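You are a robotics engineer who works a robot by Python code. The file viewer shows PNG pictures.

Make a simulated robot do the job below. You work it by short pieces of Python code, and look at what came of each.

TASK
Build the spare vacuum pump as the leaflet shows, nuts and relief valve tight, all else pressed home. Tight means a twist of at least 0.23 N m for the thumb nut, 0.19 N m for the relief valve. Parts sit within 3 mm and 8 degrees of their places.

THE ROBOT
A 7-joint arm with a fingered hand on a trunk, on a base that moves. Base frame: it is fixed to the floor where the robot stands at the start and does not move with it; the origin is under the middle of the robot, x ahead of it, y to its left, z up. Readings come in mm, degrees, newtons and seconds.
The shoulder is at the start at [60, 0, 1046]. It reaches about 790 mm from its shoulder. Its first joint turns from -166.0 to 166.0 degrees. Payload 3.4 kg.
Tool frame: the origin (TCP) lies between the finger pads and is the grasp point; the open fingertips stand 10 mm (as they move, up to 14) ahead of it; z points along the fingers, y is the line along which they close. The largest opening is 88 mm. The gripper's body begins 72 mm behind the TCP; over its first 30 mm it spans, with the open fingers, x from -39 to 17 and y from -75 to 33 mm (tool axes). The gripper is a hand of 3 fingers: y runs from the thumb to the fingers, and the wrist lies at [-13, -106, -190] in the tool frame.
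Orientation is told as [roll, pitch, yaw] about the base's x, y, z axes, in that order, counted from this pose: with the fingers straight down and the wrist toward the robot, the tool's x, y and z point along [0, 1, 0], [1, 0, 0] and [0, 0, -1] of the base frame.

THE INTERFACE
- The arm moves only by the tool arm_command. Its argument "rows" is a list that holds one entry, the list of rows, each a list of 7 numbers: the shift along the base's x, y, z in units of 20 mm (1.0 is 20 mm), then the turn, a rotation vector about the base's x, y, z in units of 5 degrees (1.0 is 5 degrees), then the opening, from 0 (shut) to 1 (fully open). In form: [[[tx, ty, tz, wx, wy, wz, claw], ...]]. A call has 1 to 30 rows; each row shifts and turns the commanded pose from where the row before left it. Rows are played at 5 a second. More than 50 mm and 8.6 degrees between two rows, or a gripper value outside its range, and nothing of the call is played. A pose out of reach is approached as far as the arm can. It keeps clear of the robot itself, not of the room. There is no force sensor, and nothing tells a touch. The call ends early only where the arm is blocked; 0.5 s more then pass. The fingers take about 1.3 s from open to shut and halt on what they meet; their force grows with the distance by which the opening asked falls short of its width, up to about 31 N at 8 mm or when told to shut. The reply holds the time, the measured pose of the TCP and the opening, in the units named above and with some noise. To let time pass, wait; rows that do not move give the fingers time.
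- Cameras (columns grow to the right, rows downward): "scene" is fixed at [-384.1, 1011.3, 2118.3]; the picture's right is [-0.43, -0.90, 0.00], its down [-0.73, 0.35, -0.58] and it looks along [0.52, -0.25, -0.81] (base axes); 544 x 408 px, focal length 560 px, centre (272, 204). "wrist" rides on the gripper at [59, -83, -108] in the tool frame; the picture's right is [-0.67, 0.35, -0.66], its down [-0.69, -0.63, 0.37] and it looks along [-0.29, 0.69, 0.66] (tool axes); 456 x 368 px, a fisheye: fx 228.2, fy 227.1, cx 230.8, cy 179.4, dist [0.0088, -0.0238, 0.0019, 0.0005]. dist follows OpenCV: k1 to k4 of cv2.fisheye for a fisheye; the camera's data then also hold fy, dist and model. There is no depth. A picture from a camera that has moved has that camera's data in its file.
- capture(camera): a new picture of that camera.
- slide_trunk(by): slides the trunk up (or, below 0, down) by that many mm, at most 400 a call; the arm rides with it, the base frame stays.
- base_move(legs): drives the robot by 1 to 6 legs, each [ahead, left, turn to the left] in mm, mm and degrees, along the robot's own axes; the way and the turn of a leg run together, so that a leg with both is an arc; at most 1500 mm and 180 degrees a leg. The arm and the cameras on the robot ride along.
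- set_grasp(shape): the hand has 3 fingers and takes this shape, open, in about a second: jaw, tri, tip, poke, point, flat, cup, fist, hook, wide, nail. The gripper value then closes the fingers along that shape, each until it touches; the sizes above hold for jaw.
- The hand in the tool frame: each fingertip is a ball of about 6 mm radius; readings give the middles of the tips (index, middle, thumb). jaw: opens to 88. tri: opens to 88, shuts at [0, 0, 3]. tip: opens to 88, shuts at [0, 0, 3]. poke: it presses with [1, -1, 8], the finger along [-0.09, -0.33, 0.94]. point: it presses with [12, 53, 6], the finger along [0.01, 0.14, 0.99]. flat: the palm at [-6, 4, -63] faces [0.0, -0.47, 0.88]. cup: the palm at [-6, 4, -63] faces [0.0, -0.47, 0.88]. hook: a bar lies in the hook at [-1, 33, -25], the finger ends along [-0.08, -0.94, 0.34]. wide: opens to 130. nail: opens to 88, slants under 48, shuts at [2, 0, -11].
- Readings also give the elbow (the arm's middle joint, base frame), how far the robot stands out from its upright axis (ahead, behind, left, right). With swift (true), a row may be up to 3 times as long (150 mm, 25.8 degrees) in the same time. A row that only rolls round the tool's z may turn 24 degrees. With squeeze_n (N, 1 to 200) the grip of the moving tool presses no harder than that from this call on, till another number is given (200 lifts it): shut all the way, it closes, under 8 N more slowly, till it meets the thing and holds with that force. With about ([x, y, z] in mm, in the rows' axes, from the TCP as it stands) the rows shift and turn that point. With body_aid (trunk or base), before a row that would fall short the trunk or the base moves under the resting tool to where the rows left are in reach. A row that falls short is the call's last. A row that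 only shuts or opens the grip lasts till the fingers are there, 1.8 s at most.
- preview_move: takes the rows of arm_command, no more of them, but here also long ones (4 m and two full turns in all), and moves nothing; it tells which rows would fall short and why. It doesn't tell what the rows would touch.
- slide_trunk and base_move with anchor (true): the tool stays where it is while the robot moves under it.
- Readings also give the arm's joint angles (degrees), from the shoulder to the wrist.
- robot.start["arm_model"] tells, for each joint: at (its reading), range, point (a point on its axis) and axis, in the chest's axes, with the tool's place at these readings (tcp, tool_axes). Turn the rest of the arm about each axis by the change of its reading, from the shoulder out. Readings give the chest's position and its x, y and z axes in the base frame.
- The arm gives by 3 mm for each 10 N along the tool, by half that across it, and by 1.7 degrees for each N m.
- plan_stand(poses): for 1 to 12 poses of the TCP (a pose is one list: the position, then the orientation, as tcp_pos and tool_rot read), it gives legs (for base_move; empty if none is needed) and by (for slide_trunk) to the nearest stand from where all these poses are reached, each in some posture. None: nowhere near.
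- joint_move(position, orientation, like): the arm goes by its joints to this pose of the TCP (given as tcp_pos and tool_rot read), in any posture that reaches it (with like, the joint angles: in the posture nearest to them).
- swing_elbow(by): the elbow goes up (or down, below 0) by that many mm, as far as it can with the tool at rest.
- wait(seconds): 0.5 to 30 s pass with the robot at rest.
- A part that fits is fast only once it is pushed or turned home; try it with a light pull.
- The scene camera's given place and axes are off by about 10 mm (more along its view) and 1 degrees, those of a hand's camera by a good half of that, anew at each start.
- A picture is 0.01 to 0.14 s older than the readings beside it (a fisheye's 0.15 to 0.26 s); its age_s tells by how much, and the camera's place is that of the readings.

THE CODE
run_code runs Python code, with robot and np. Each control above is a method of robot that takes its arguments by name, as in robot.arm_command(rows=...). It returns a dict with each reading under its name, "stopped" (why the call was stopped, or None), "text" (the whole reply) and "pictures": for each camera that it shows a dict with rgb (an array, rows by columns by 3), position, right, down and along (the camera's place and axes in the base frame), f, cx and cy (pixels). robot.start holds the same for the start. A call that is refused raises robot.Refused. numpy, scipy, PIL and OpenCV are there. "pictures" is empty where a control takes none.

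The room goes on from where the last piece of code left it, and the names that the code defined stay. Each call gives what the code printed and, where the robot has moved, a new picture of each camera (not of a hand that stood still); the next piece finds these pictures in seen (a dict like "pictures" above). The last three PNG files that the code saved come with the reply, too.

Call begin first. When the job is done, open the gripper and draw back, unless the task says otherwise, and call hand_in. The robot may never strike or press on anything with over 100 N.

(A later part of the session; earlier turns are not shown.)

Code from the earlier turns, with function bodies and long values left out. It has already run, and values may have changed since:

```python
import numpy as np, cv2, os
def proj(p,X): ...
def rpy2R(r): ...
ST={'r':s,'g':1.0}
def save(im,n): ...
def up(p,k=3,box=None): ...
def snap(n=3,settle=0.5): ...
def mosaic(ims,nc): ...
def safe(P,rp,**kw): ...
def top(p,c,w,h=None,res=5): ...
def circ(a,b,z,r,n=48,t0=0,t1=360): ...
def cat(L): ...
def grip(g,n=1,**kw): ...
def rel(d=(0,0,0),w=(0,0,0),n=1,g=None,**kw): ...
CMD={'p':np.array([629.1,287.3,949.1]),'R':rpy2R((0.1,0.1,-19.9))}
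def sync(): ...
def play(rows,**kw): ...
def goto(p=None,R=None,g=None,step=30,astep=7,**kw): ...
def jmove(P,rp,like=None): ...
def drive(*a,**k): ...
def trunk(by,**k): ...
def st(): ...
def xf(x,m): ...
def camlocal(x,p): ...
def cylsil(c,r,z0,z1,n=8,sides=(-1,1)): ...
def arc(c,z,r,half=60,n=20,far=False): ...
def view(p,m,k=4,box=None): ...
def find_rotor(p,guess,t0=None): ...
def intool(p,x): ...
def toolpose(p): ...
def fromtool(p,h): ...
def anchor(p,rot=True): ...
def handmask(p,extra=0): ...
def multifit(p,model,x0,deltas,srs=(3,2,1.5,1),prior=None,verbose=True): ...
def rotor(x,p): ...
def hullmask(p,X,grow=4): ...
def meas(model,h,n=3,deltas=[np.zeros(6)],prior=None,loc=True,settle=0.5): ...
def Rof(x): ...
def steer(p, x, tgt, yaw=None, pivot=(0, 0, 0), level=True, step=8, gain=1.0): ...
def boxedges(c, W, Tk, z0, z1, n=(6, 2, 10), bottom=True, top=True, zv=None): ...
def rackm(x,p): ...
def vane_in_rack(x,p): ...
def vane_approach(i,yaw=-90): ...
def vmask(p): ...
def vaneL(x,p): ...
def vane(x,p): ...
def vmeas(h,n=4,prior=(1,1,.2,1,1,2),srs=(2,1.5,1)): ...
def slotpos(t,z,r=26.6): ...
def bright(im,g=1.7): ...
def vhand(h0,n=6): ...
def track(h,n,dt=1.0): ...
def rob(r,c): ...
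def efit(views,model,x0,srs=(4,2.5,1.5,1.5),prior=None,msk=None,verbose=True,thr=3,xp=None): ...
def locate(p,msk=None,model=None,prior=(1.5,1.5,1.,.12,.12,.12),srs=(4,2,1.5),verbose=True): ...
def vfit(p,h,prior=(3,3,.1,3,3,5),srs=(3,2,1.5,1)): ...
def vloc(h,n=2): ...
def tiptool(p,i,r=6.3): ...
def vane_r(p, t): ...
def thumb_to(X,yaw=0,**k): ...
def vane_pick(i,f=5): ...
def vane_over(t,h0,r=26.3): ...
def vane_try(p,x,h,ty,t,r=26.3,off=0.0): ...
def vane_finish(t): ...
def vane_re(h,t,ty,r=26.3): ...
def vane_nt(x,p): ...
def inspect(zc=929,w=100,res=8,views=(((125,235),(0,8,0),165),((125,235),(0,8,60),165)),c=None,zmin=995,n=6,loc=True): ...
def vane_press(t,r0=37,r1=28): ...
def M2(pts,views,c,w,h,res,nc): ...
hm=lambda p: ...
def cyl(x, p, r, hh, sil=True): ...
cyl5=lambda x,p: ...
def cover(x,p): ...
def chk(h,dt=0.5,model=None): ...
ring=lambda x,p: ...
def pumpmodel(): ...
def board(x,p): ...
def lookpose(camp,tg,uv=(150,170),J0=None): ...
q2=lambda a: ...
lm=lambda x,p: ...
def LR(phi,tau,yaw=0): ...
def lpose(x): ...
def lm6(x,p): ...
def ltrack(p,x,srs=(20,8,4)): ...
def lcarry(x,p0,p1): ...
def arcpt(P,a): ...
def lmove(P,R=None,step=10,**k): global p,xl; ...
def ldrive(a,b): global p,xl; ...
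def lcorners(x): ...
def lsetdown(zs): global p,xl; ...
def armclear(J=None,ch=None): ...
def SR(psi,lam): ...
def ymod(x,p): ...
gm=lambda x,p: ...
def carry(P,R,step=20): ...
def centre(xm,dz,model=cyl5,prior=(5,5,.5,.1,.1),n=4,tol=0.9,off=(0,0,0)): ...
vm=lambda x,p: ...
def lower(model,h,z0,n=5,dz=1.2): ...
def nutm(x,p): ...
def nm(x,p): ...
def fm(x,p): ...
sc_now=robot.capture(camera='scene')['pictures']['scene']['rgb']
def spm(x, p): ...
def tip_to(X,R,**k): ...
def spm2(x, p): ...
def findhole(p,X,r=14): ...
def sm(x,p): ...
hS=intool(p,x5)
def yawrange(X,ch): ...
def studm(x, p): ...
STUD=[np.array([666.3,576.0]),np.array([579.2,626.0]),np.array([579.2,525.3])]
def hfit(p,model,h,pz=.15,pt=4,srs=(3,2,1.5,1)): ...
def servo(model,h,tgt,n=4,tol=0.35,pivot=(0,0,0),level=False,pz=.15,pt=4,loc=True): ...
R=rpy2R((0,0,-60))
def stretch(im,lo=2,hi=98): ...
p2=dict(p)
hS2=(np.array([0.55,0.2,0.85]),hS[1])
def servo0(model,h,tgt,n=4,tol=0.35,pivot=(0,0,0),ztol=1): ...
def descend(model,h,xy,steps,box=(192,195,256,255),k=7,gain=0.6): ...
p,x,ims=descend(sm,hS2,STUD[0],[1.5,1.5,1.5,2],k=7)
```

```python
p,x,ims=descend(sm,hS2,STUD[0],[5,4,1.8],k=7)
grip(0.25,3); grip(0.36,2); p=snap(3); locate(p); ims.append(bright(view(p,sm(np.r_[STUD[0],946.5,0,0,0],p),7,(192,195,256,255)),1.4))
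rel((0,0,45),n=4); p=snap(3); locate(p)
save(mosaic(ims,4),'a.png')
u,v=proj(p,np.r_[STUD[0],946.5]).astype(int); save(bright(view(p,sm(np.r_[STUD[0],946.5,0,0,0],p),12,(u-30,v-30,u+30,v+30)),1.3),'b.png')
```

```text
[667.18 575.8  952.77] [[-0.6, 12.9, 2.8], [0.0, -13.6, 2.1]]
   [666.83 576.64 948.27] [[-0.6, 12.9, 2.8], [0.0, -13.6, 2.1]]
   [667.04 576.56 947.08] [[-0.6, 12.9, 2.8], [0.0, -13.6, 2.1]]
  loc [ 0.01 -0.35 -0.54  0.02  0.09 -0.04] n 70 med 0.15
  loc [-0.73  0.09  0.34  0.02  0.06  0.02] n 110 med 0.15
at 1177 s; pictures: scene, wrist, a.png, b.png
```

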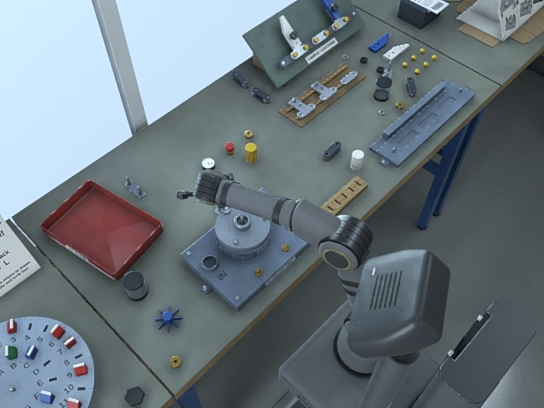

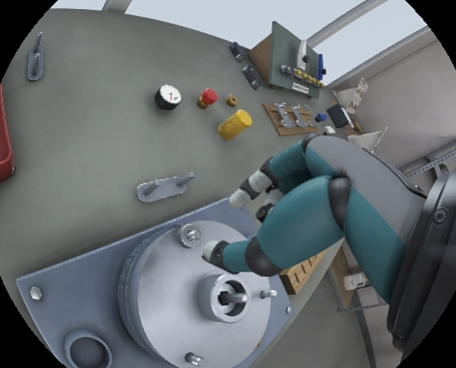

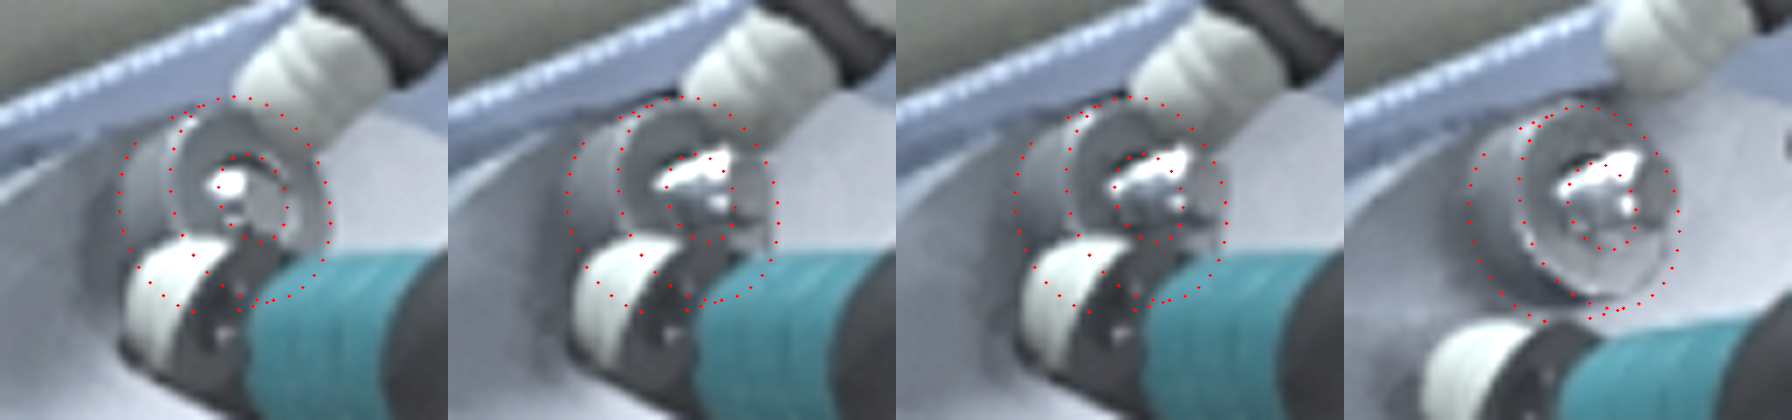

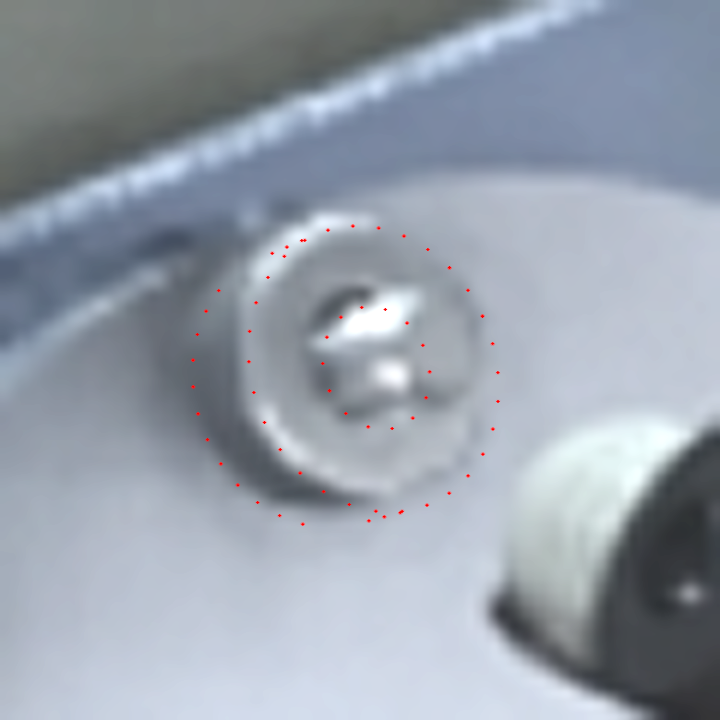

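```python
goto((680,560,1080),(0,0,0))
drive(180,-110,0); st()
V=[]
for P,rp in [((700,-130,1010),(0,0,0)),((860,-200,990),(0,0,0)),((680,-60,985),(0,0,0))]:
    if safe(P,rp,step=25): V.append(snap(4))
save(bright(top(V[0],(740,-120,856),400,400,4),1.3),'a.png')
save(bright(top(V[1],(840,-170,856),300,300,5),1.3),'b.png')
```

```text
base [ 184.   -118.65   -0.2 ] [578.0, 278.0, 275.0, 277.0]
t 1184.1 pos [ 724.42 -115.51 1079.4 ] err [0. 0. 0.] rpy [0.  0.  0.5] w 31.8 tip J [10.5, 6.7, 10.1, 79.0, -0.4, 57.4, -1.3] tips [[0.3, 22.4, 3.5], [-6.6, -3.4, -38.6], [0.3, -22.8, 2.8]]
at 1192 s; pictures: scene, wrist, a.png, b.png
```

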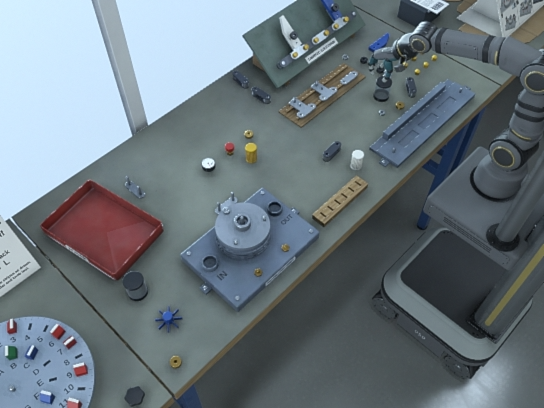

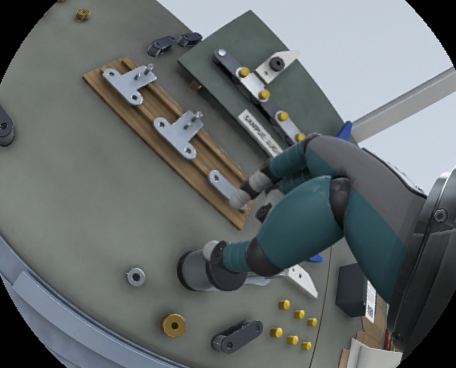

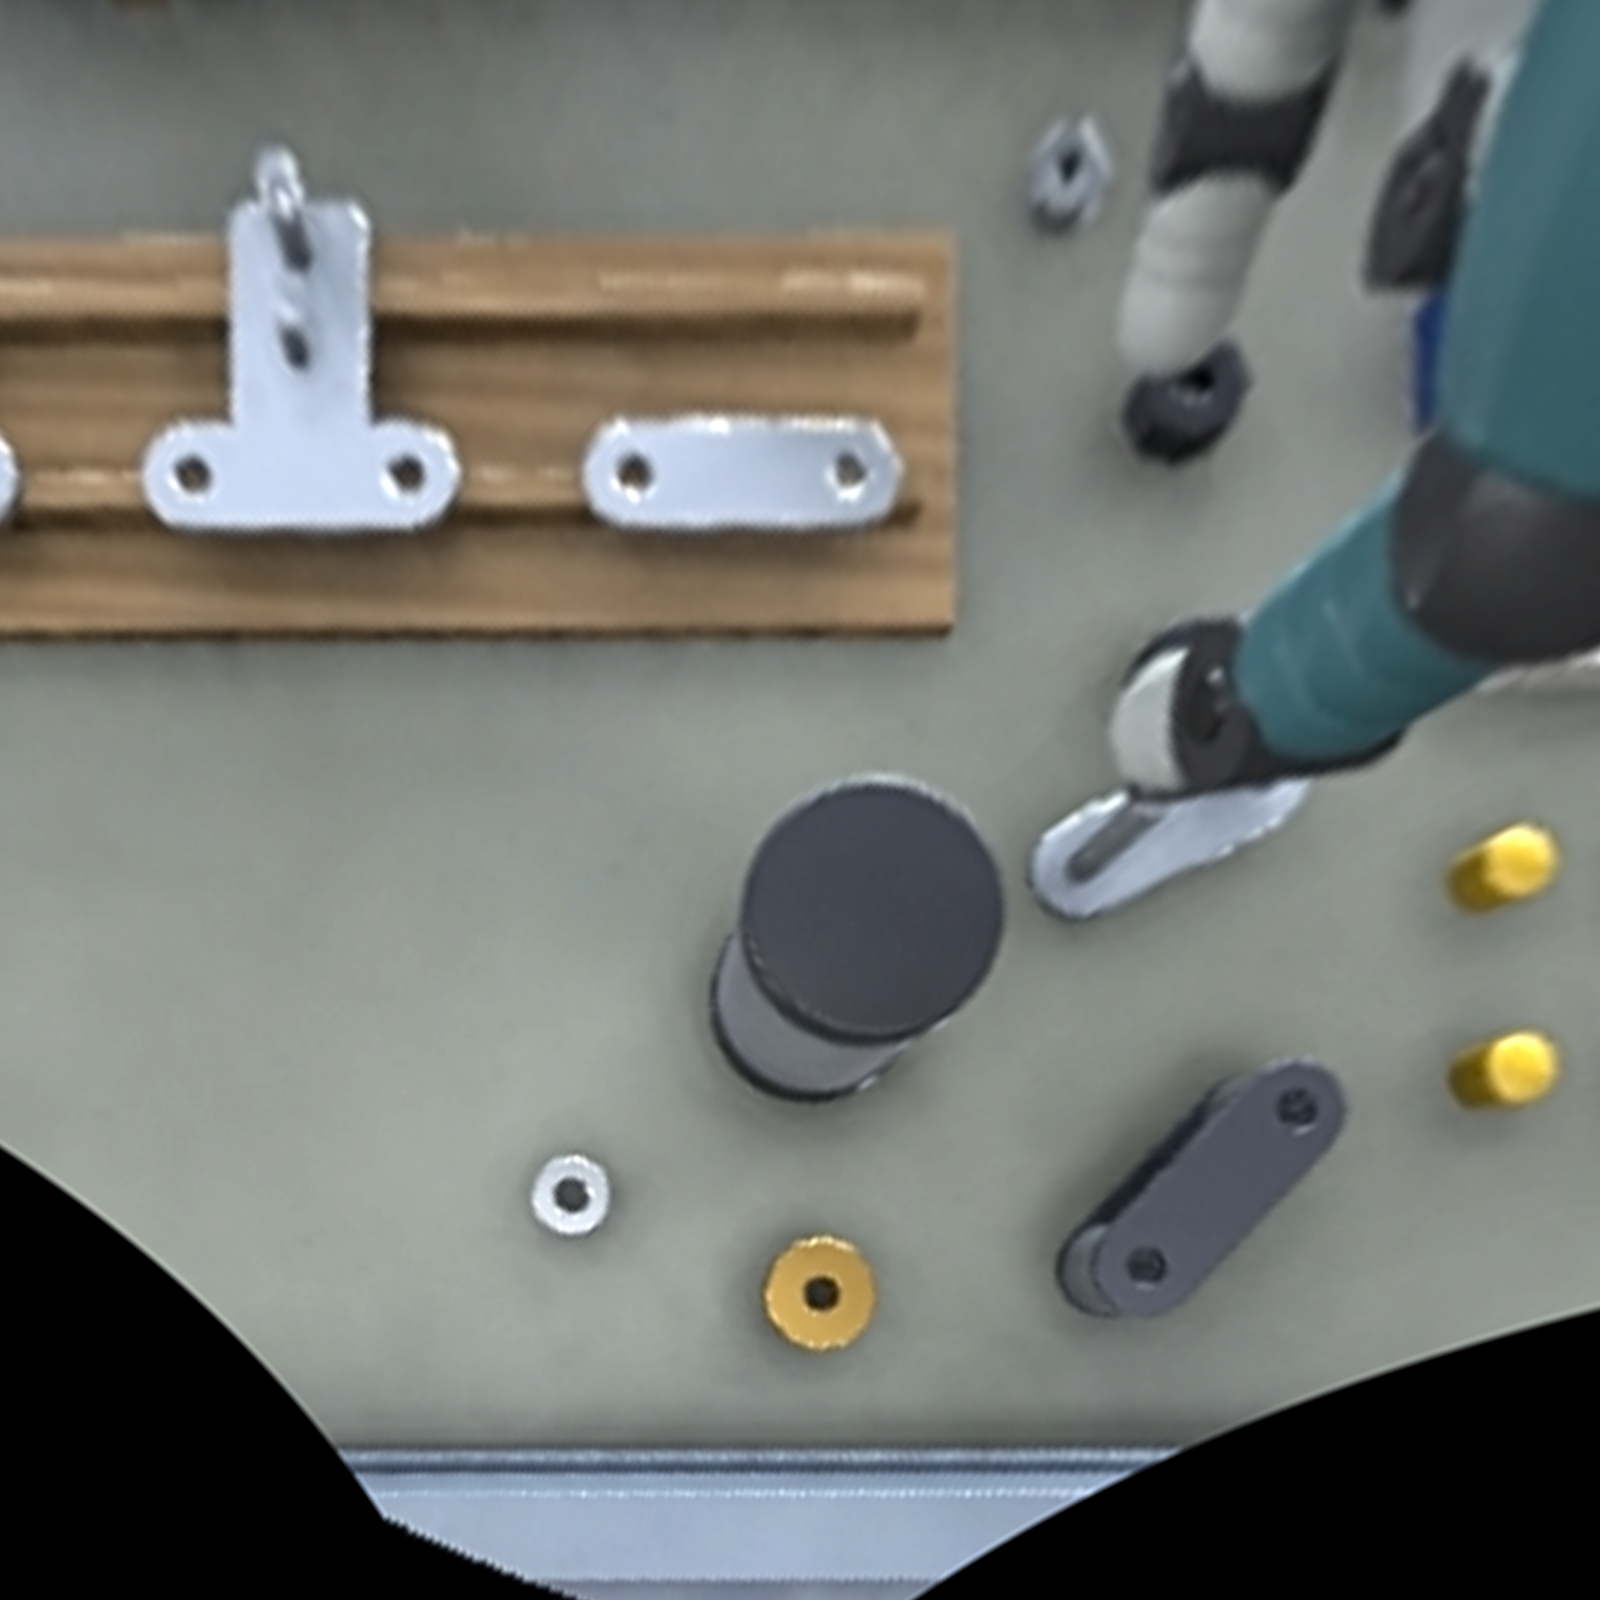

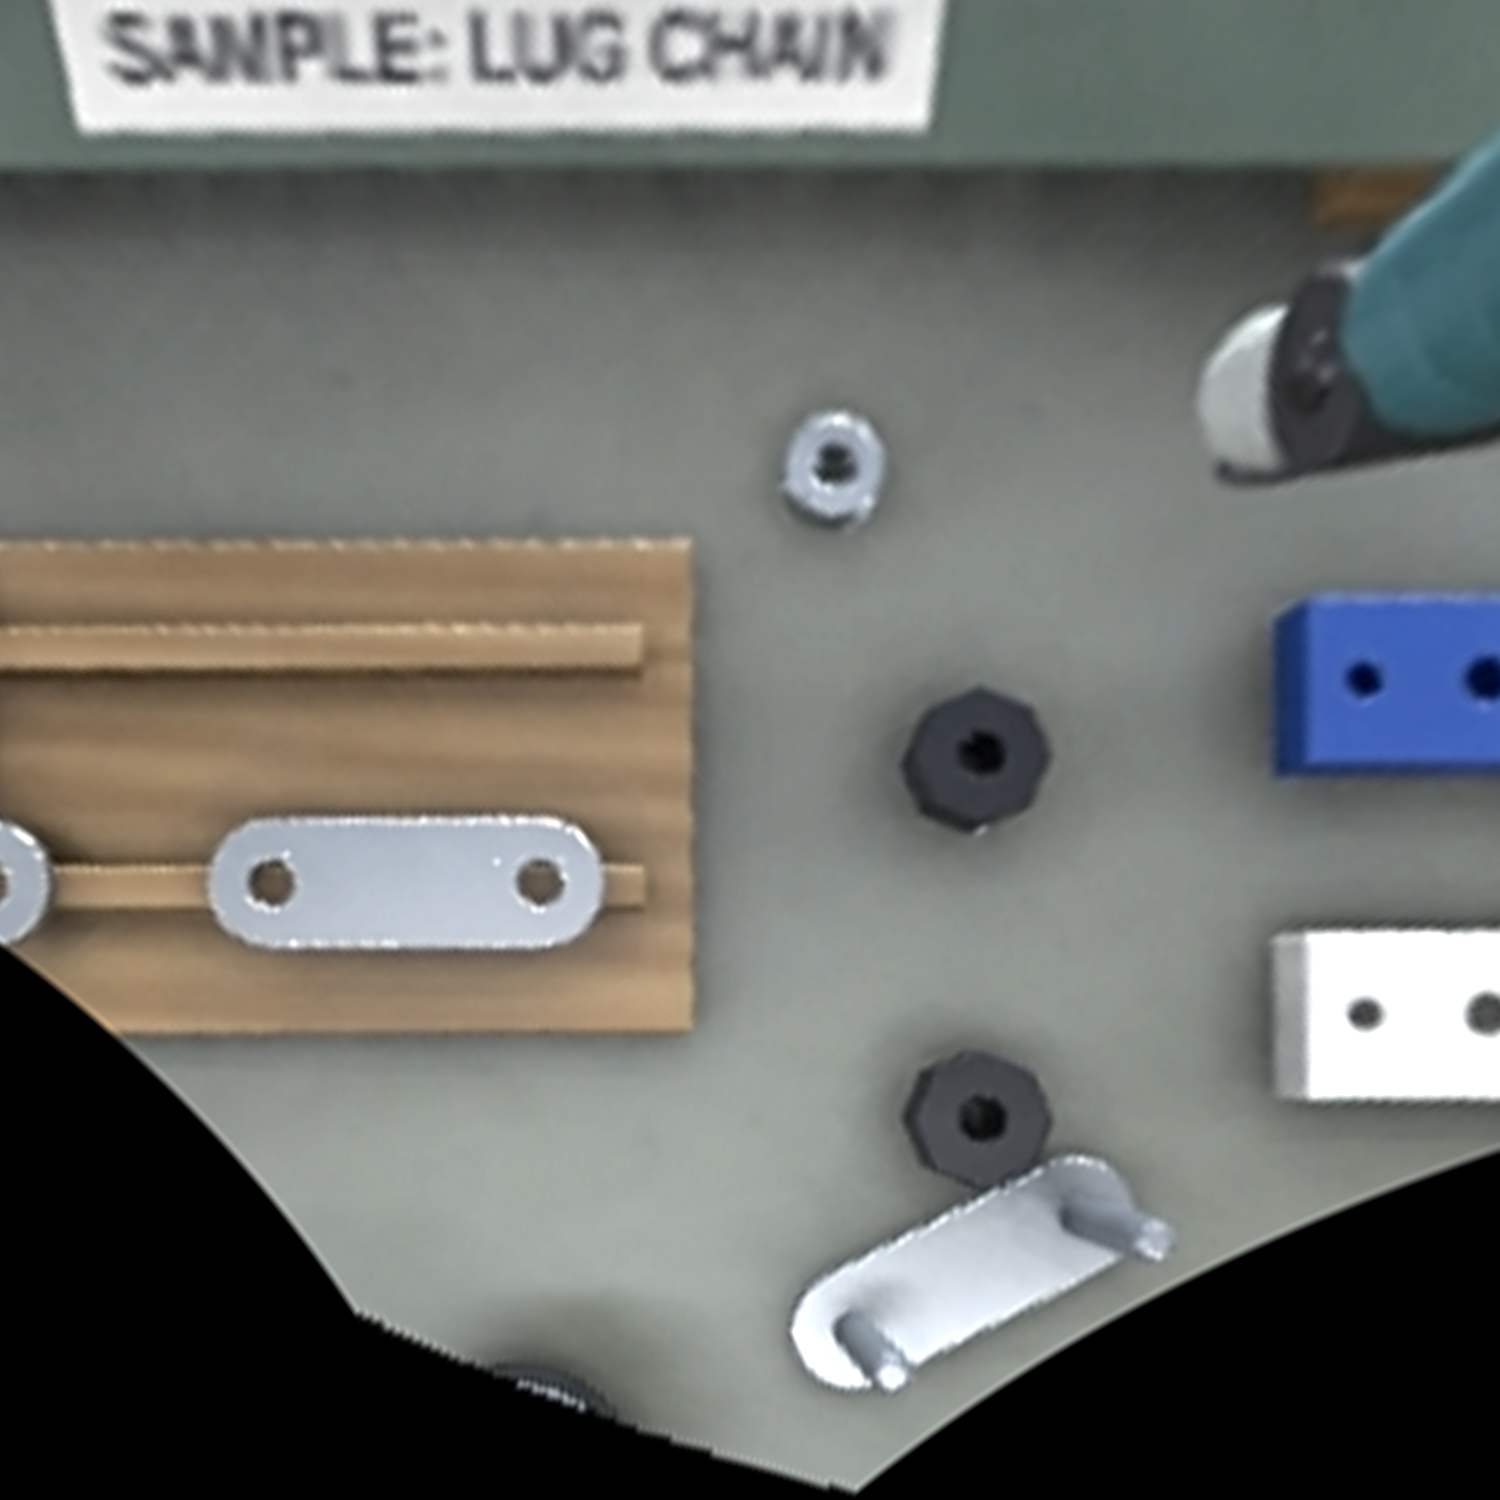

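```python
s0=robot.start['pictures']['scene']['rgb']; bx=(slice(20,130),slice(320,460))
save(np.hstack([cv2.resize(s0[bx],None,fx=6,fy=6,interpolation=cv2.INTER_CUBIC),cv2.resize(sc_now[bx],None,fx=6,fy=6,interpolation=cv2.INTER_CUBIC)]),'b.png')
pr=(5,5,.2,.1,.1,.1)
S1=efit([V[0],V[2]],spm2,[641.3,-62.7,858.9,9.7,7.7,4.2],prior=pr,msk=hm,srs=(3,2,1.5))
S2=efit([V[1]],spm2,[896,-186.5,858.9,9.7,7.7,4.2],prior=pr,msk=hm,srs=(3,2,1.5))
def spacer_approach(S,yaw=0):
    R=rpy2R((0,0,yaw)); ST['g']=0.38
    goto((S[0],S[1],CMD['p'][2]),R); goto((S[0],S[1],890),step=20); p=snap(3); anchor(p,False)
    X0=findhole(p,S[:3],8); x=efit([p],spm2,[*X0,9.7,7.7,4.2],prior=pr,msk=hm,srs=(2,1.5,1))
    goto((x[0],x[1],868),step=8)
    return centre(x,-2.0,model=spm2,prior=pr,tol=0.7)
p,x=spacer_approach(S2)
save(bright(view(p,spm2(x,p),8,(180,180,290,280)),1.3),'a.png'); st()
```

```text
fit [641.14 -62.56 858.66   9.55   7.68   4.17] n 130 med 0.17
  fit [ 895.6  -186.65  858.9     9.71    7.69    4.14] n 61 med 0.19
!! ['out of reach, approached as far as the arm can: row 9 (row 9: the arm is stretched; short by 16.0 mm and 0.0 degrees)']
  fit [ 895.26 -186.57  858.9     9.78    7.67    4.13] n 67 med 0.15
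  part [ 895.29 -186.15  858.93] d [ 0.61 -0.52 -9.2 ] tips [[0.3, 22.4, 3.5], [-0.1, -24.0, 2.8]]
  part [ 894.54 -186.06  858.92] d [-0.45 -0.08 -1.24] tips [[-0.4, 23.1, 2.9], [0.8, -22.8, 1.7]]
  part [ 894.52 -186.05  858.91] d [-0.44 -0.24 -1.21] tips [[-0.4, 23.1, 2.9], [0.8, -22.8, 1.7]]
  part [ 894.26 -185.72  858.88] d [-0.95  0.05 -0.29] tips [[-0.5, 22.6, 3.4], [0.1, -21.8, 2.1]]
t 1201.1 pos [ 895.18 -185.34  859.7 ] err [-0.01  2.    2.73] rpy [ 0.1 -0.3  0.2] w 34.0 tip J [11.6, 56.5, 8.3, 44.3, -1.8, 42.6, -8.5] tips [[-0.5, 22.6, 3.4], [-6.6, -3.4, -38.6], [0.1, -21.8, 2.1]]
at 1201 s; pictures: scene, wrist, b.png, a.png
```

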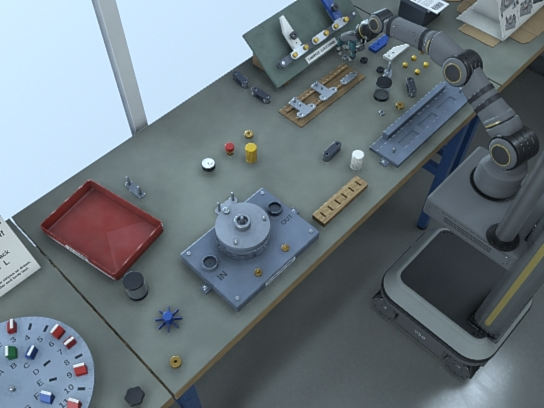

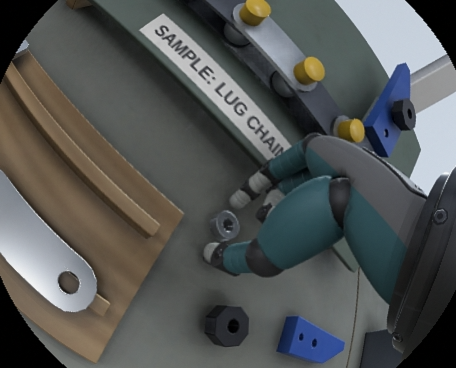

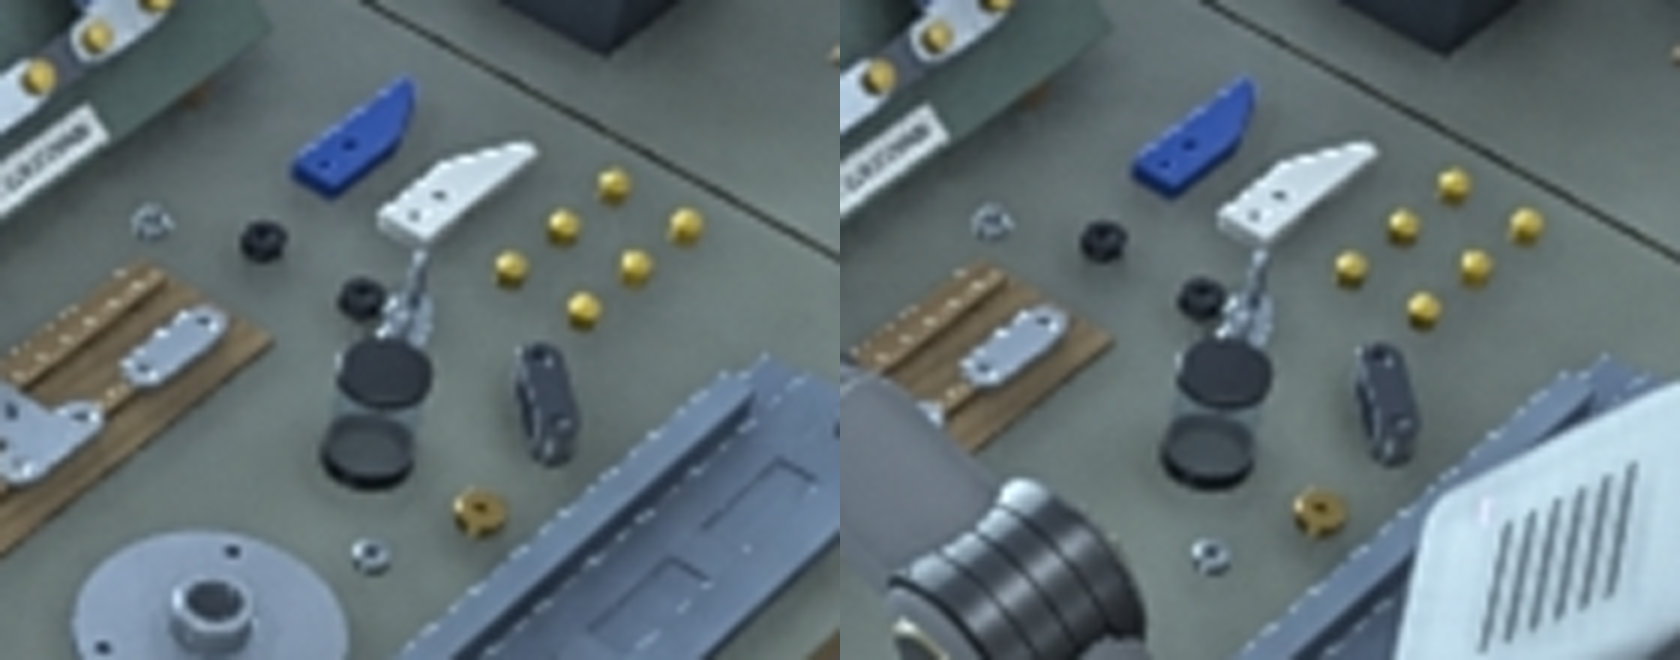

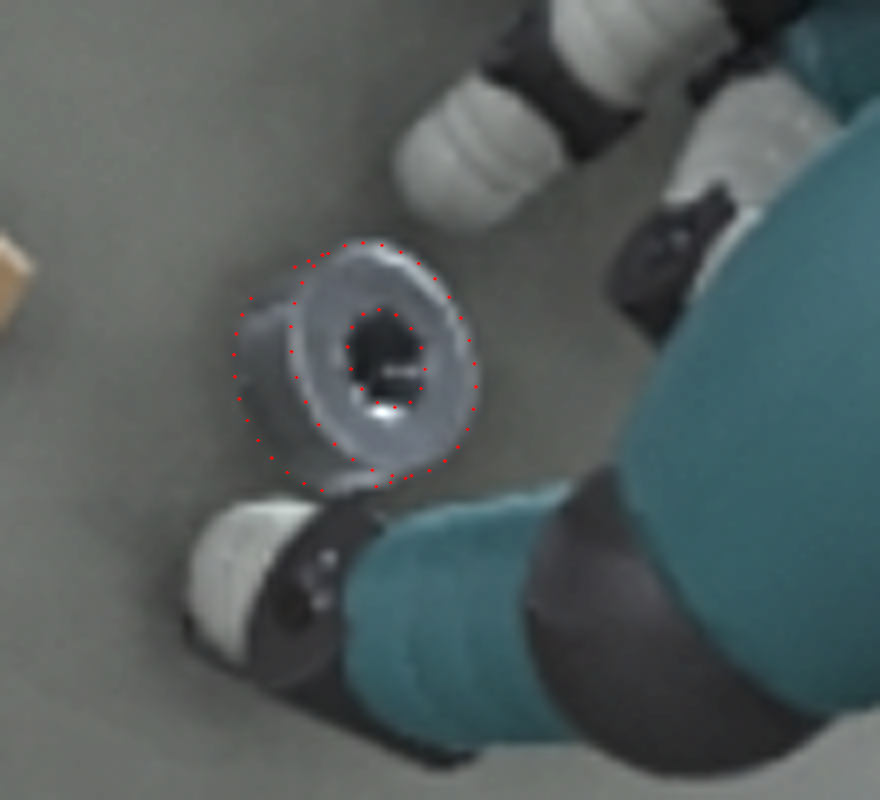

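```python
def spacer_close(x):
    grip(0.29,2); grip(0.0,1,squeeze_n=6); grip(0.0,3)
    p=snap(3); x5=efit([p],sm,[x[0],x[1],x[2],0,0,0],prior=[5,5,.2,3,3,.01],msk=hm,srs=(5,3,2,1.5))
    h=intool(p,x5); print(h[0], p['tips'],p['fp'])
    rel((0,0,18),n=3); q=snap(4); st()
    x6=efit([q],sm,fromtool(q,h),prior=[5,5,.2,5,5,.01],msk=hm,srs=(4,2,1.5)); h=intool(q,x6); print(h[0])
    save(bright(np.hstack([view(p,sm(x5,p),9,(185,180,285,280)),view(q,sm(x6,q),9,(185,180,285,280))]),1.5),'a.png')
    return h
rel((0,0,0.7)); hS=spacer_close(x)
```

```text
fit [ 895.44 -185.9   858.86   -3.19    0.18    0.  ] n 31 med 0.14
[-0.11  0.99  1.53] [[  0.9  13.    3.8]
 [ -6.5  -1.7 -49.1]
 [  0.2 -12.3   2.6]] [ 894.45 -185.79  860.39]
t 1206.5 pos [ 896.19 -186.35  876.3 ] err [0.99 0.98 0.63] rpy [-0.1  0.   0. ] w 18.1 tip J [11.3, 56.6, 8.1, 41.0, -1.9, 46.0, -8.3] tips [[0.9, 13.0, 3.8], [-6.5, -1.7, -49.1], [0.2, -12.3, 2.6]]
  fit [ 896.49 -187.3   875.29    2.21   -0.51   -0.09] n 30 med 0.19
[-0.53  0.93  1.54]
at 1206 s; pictures: scene, wrist, a.png
```

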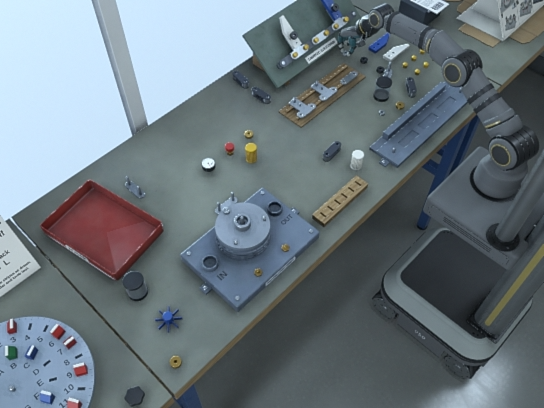

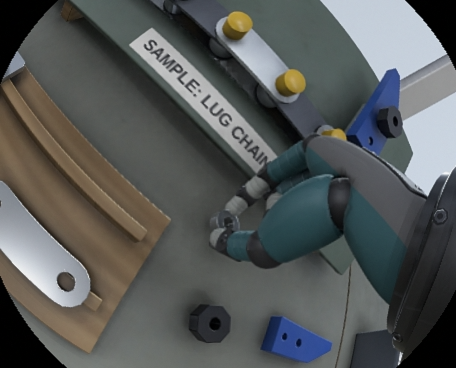

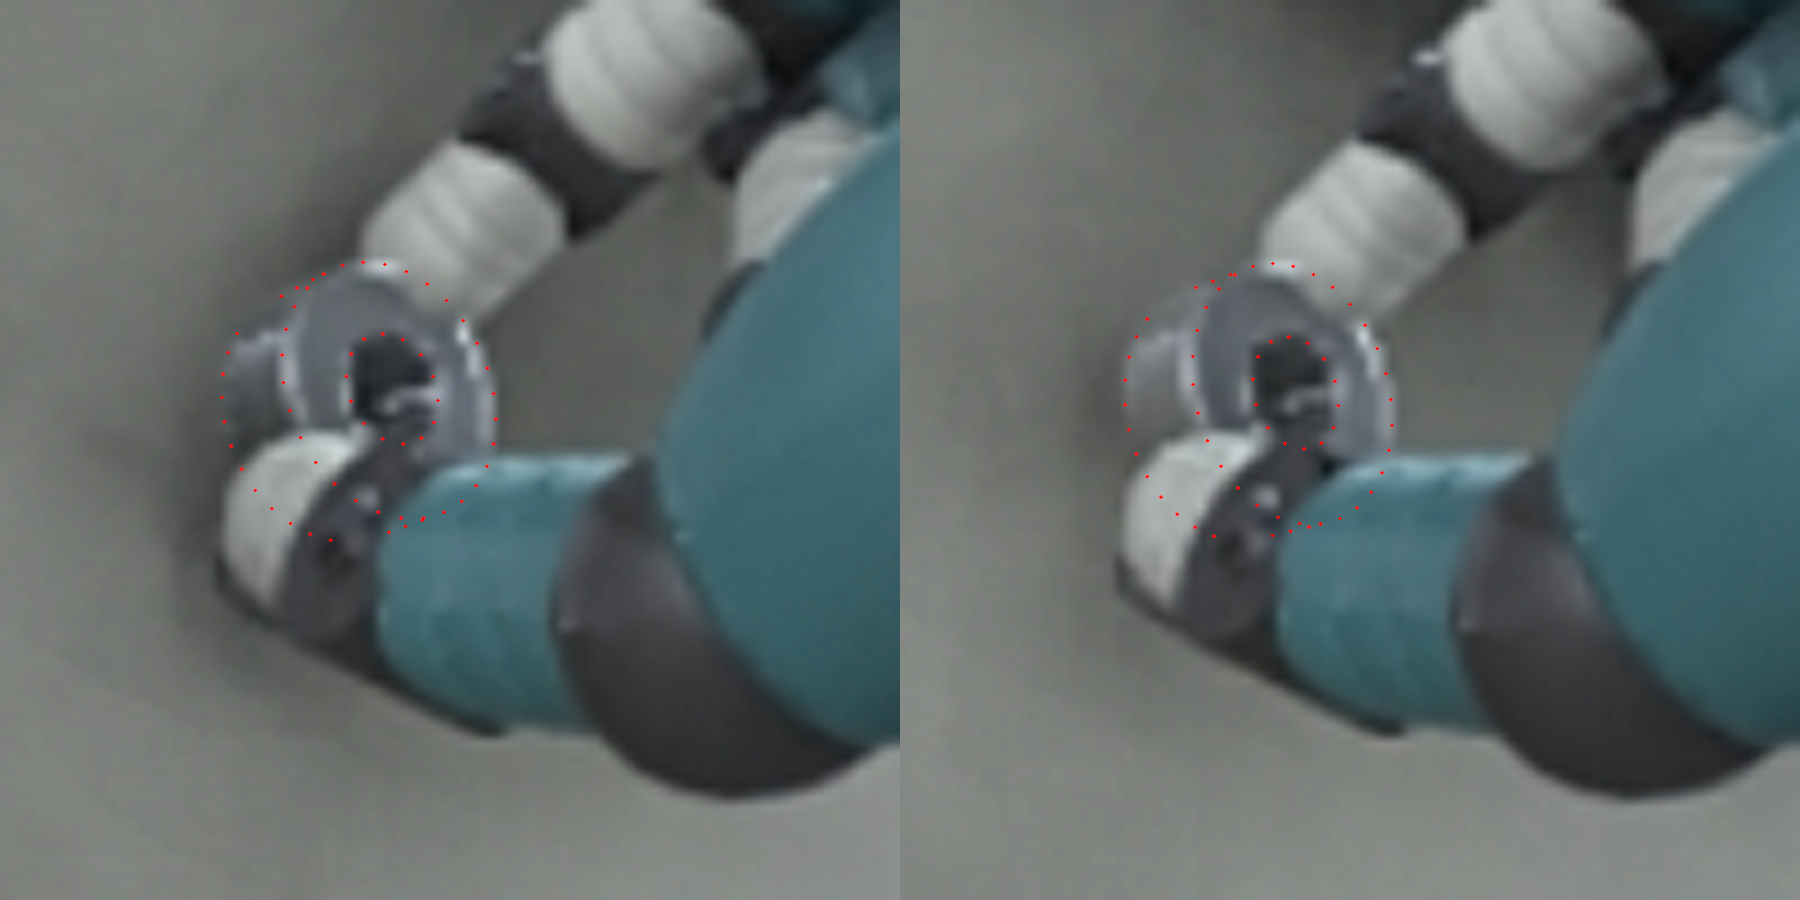

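```python
goto((880,-180,960),step=15); goto((720,-125,1060),step=20)
drive(140,565,0); st()
q=snap(4); x6=efit([q],sm,fromtool(q,hS),prior=[5,5,.2,5,5,.01],msk=hm,srs=(3,2,1.5)); print(intool(q,x6)[0])
hS2=(np.array([0.0,0.6,1.1]),rpy2R((0,0,0)).T)
R=rpy2R((0,0,10))
goto(np.r_[STUD[1],1020],R,step=20); goto(np.r_[STUD[1],975],R,step=12)
p,x=servo0(sm,hS2,(*STUD[1],964.2),tol=0.3)
def spview(p,x,s):
    p2=dict(p); p2['rgb']=np.clip((p['rgb'].astype(float)-45)*2.0,0,255).astype(np.uint8)
    save(np.hstack([view(p2,cat([sm(x,p),studm(np.r_[s,954.4,3.4],p),circ(*s,938.8,4.3,16)]),14,(192,195,256,255)),up(p2,14,(192,195,256,255))]),'a.png')
spview(p,x,STUD[1])
```

```text
base [137.76 574.33   0.2 ] [570.0, 279.0, 275.0, 270.0]
t 1215.2 pos [ 671.14  572.63 1059.5 ] err [0. 0. 0.] rpy [-0.1 -0.2  0.4] w 17.6 tip J [10.8, 5.2, 9.0, 84.2, 0.6, 53.6, -2.4] tips [[0.9, 13.0, 3.8], [-6.5, -1.7, -49.1], [0.9, -12.9, 2.0]]
  fit [ 672.72  572.55 1058.21    0.35   -3.71    0.38] n 35 med 0.19
[0.07 0.9  1.58]
  d [ -1.35   0.53 -10.5 ]
  d [-0.41 -0.43 -0.43]
  d [0.23 0.46 0.81]
  d [ 0.04  0.54 -0.1 ]
at 1223 s; pictures: scene, wrist, a.png
```

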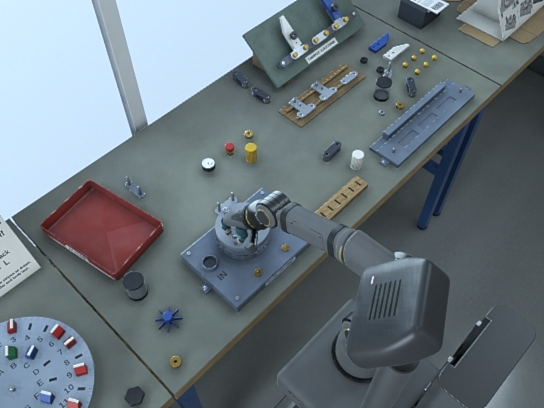

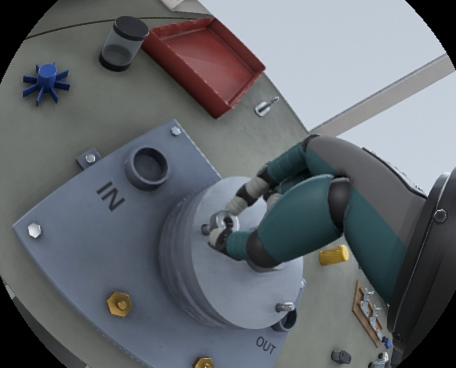

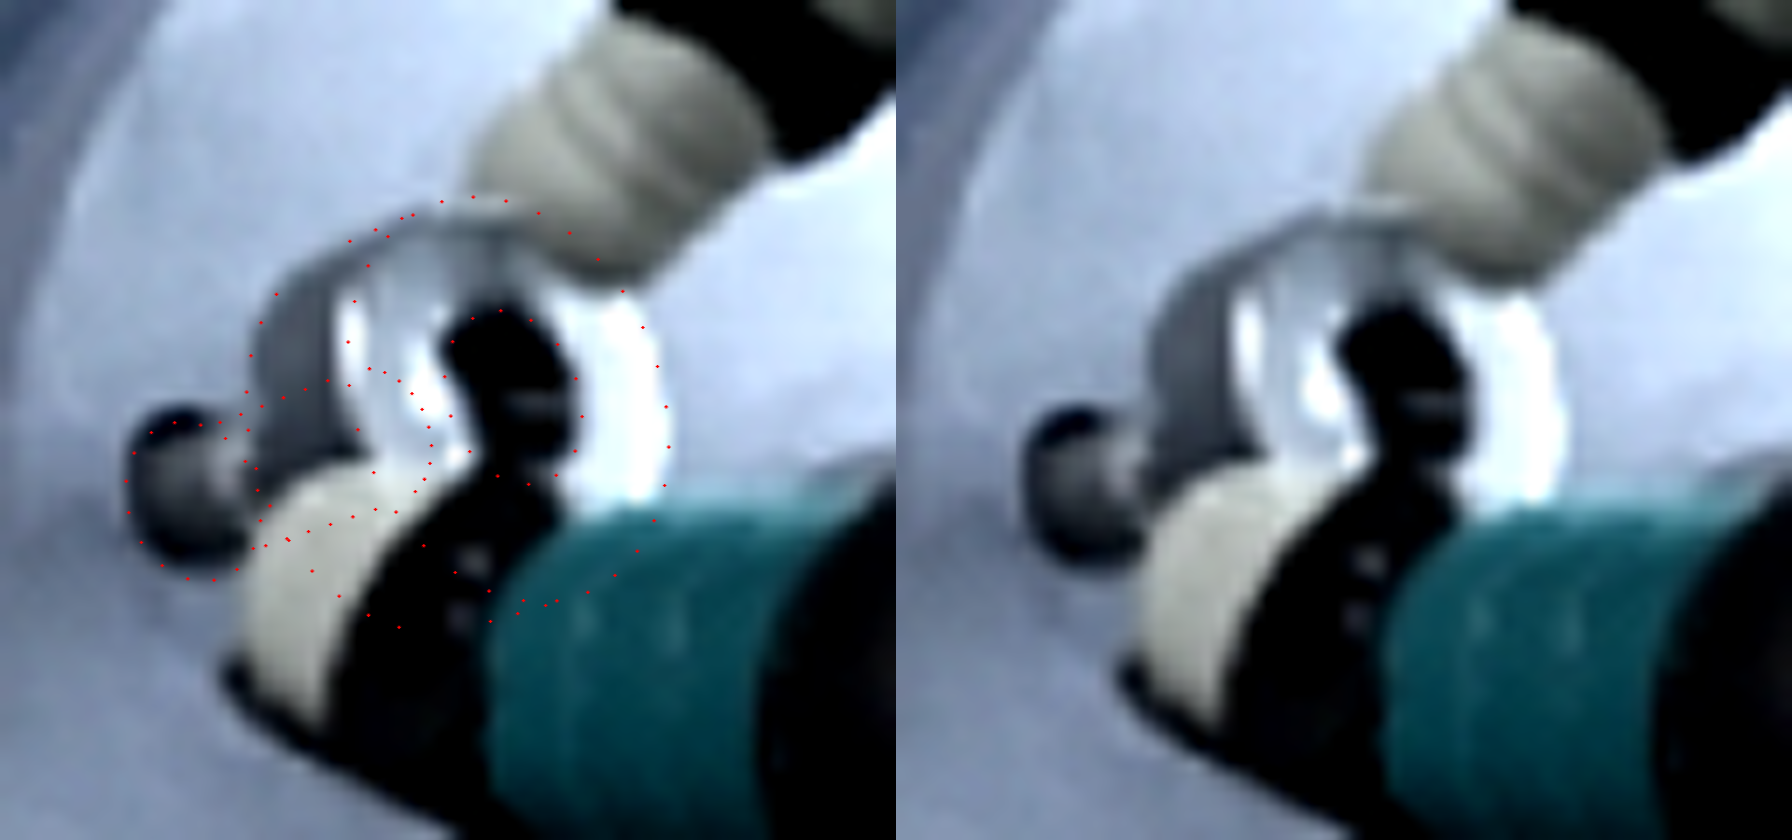

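```python
rel((0.1,0.5,0))
p,x,ims=descend(sm,hS2,STUD[1],[1.5,1.5,1.5,2.5],k=7)
save(mosaic(ims,4),'a.png')
```

```text
[577.99 626.69 962.94] [[0.9, 13.0, 3.8], [0.5, -13.2, 1.8]]
   [578.14 626.54 961.73] [[0.9, 13.0, 3.8], [0.5, -13.2, 1.8]]
   [579.18 626.61 960.11] [[0.9, 13.0, 3.8], [0.5, -13.2, 1.8]]
   [579.21 626.53 957.91] [[0.9, 13.0, 3.8], [0.5, -13.2, 1.8]]
at 1228 s; pictures: scene, wrist, a.png
```

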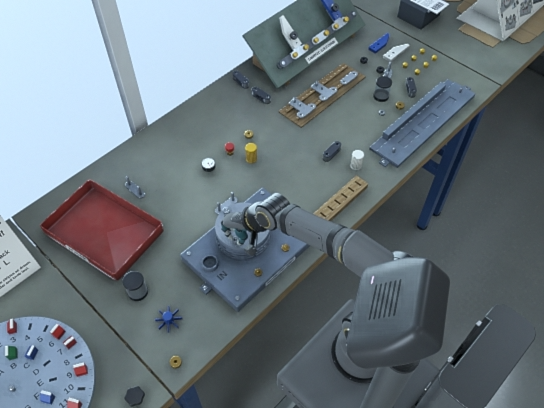

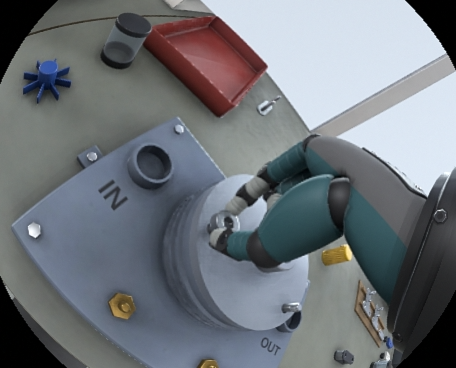

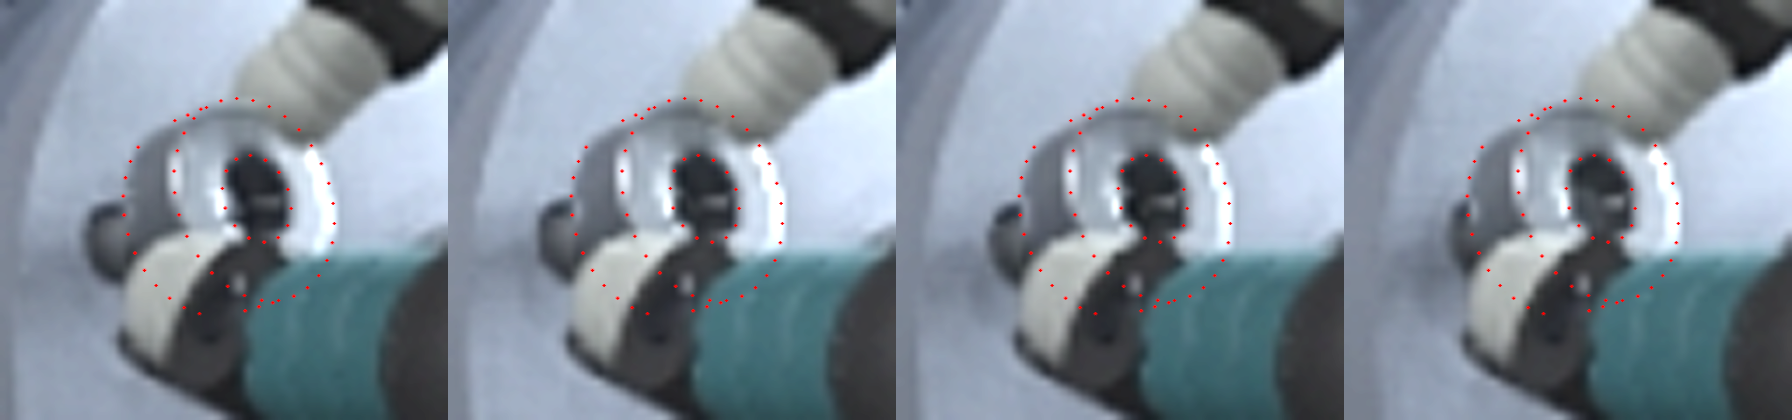

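```python
def spacer_finish(s,x):
    rem=x[2]-946.9
    p,x,ims=descend(sm,hS2,s,[rem*0.5,rem*0.35,rem*0.15],k=7)
    grip(0.25,3); grip(0.36,2); p=snap(3); locate(p); ims.append(bright(view(p,sm(np.r_[s,946.5,0,0,0],p),7,(192,195,256,255)),1.4))
    rel((0,0,45),n=4); p=snap(3); locate(p)
    u,v=proj(p,np.r_[s,946.5]).astype(int); ims.append(bright(view(p,sm(np.r_[s,946.5,0,0,0],p),7,(u-32,v-30,u+32,v+30)),1.3))
    save(mosaic(ims,3),'b.png')
spacer_finish(STUD[1],x)
goto((680,570,1060),(0,0,0))
drive(150,-50,0); st()
p,x=spacer_approach(S1)
save(bright(view(p,spm2(x,p),8,(180,180,290,280)),1.3),'a.png'); st()
```

```text
[579.18 626.47 951.91] [[0.9, 13.0, 3.8], [1.1, -12.7, 2.0]]
   [579.26 626.25 947.64] [[0.9, 13.0, 3.8], [1.1, -12.7, 2.0]]
   [578.84 626.5  946.84] [[0.9, 13.0, 3.8], [1.1, -12.7, 2.0]]
  loc [ 0.48 -0.81 -0.23  0.01  0.03 -0.04] n 138 med 0.14
  loc [ 0.18 -0.58 -0.28  0.02  0.02  0.04] n 161 med 0.16
base [146.1 -52.7  -0.1] [586.0, 280.0, 268.0, 278.0]
t 1242.4 pos [ 692.36  -55.06 1059.3 ] err [0. 0. 0.] rpy [ 0.4  0.1 -0.3] w 32.7 tip J [10.2, 7.7, 8.3, 81.3, 0.6, 54.2, -2.2] tips [[-0.3, 22.5, 2.2], [-6.9, -2.8, -39.5], [-0.4, -22.2, 1.7]]
  fit [641.17 -62.57 858.65   9.68   7.69   4.18] n 67 med 0.1
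  part [640.04 -62.3  858.66] d [-0.39  0.32 -8.44] tips [[0.5, 23.3, 3.6], [-0.3, -22.7, 2.2]]
  part [640.88 -62.6  858.66] d [-1.19 -0.33 -0.89] tips [[0.5, 23.3, 3.6], [-0.3, -22.7, 2.2]]
  part [640.61 -61.73 858.66] d [-0.53  0.14 -0.8 ] tips [[0.5, 23.3, 3.6], [-0.3, -22.7, 2.2]]
  part [639.77 -61.74 858.65] d [-1.16 -0.24 -0.65] tips [[0.2, 23.7, 3.7], [-0.3, -22.7, 2.2]]
t 1251.1 pos [640.59 -61.32 860.3 ] err [1.1  1.06 2.  ] rpy [ 0.  -0.2  0. ] w 33.5 tip J [10.9, 5.8, 6.9, 121.8, 7.7, 15.4, -11.2] tips [[0.2, 23.7, 3.7], [-6.9, -2.8, -39.5], [-0.3, -22.7, 2.2]]
at 1251 s; pictures: scene, wrist, b.png, a.png
```

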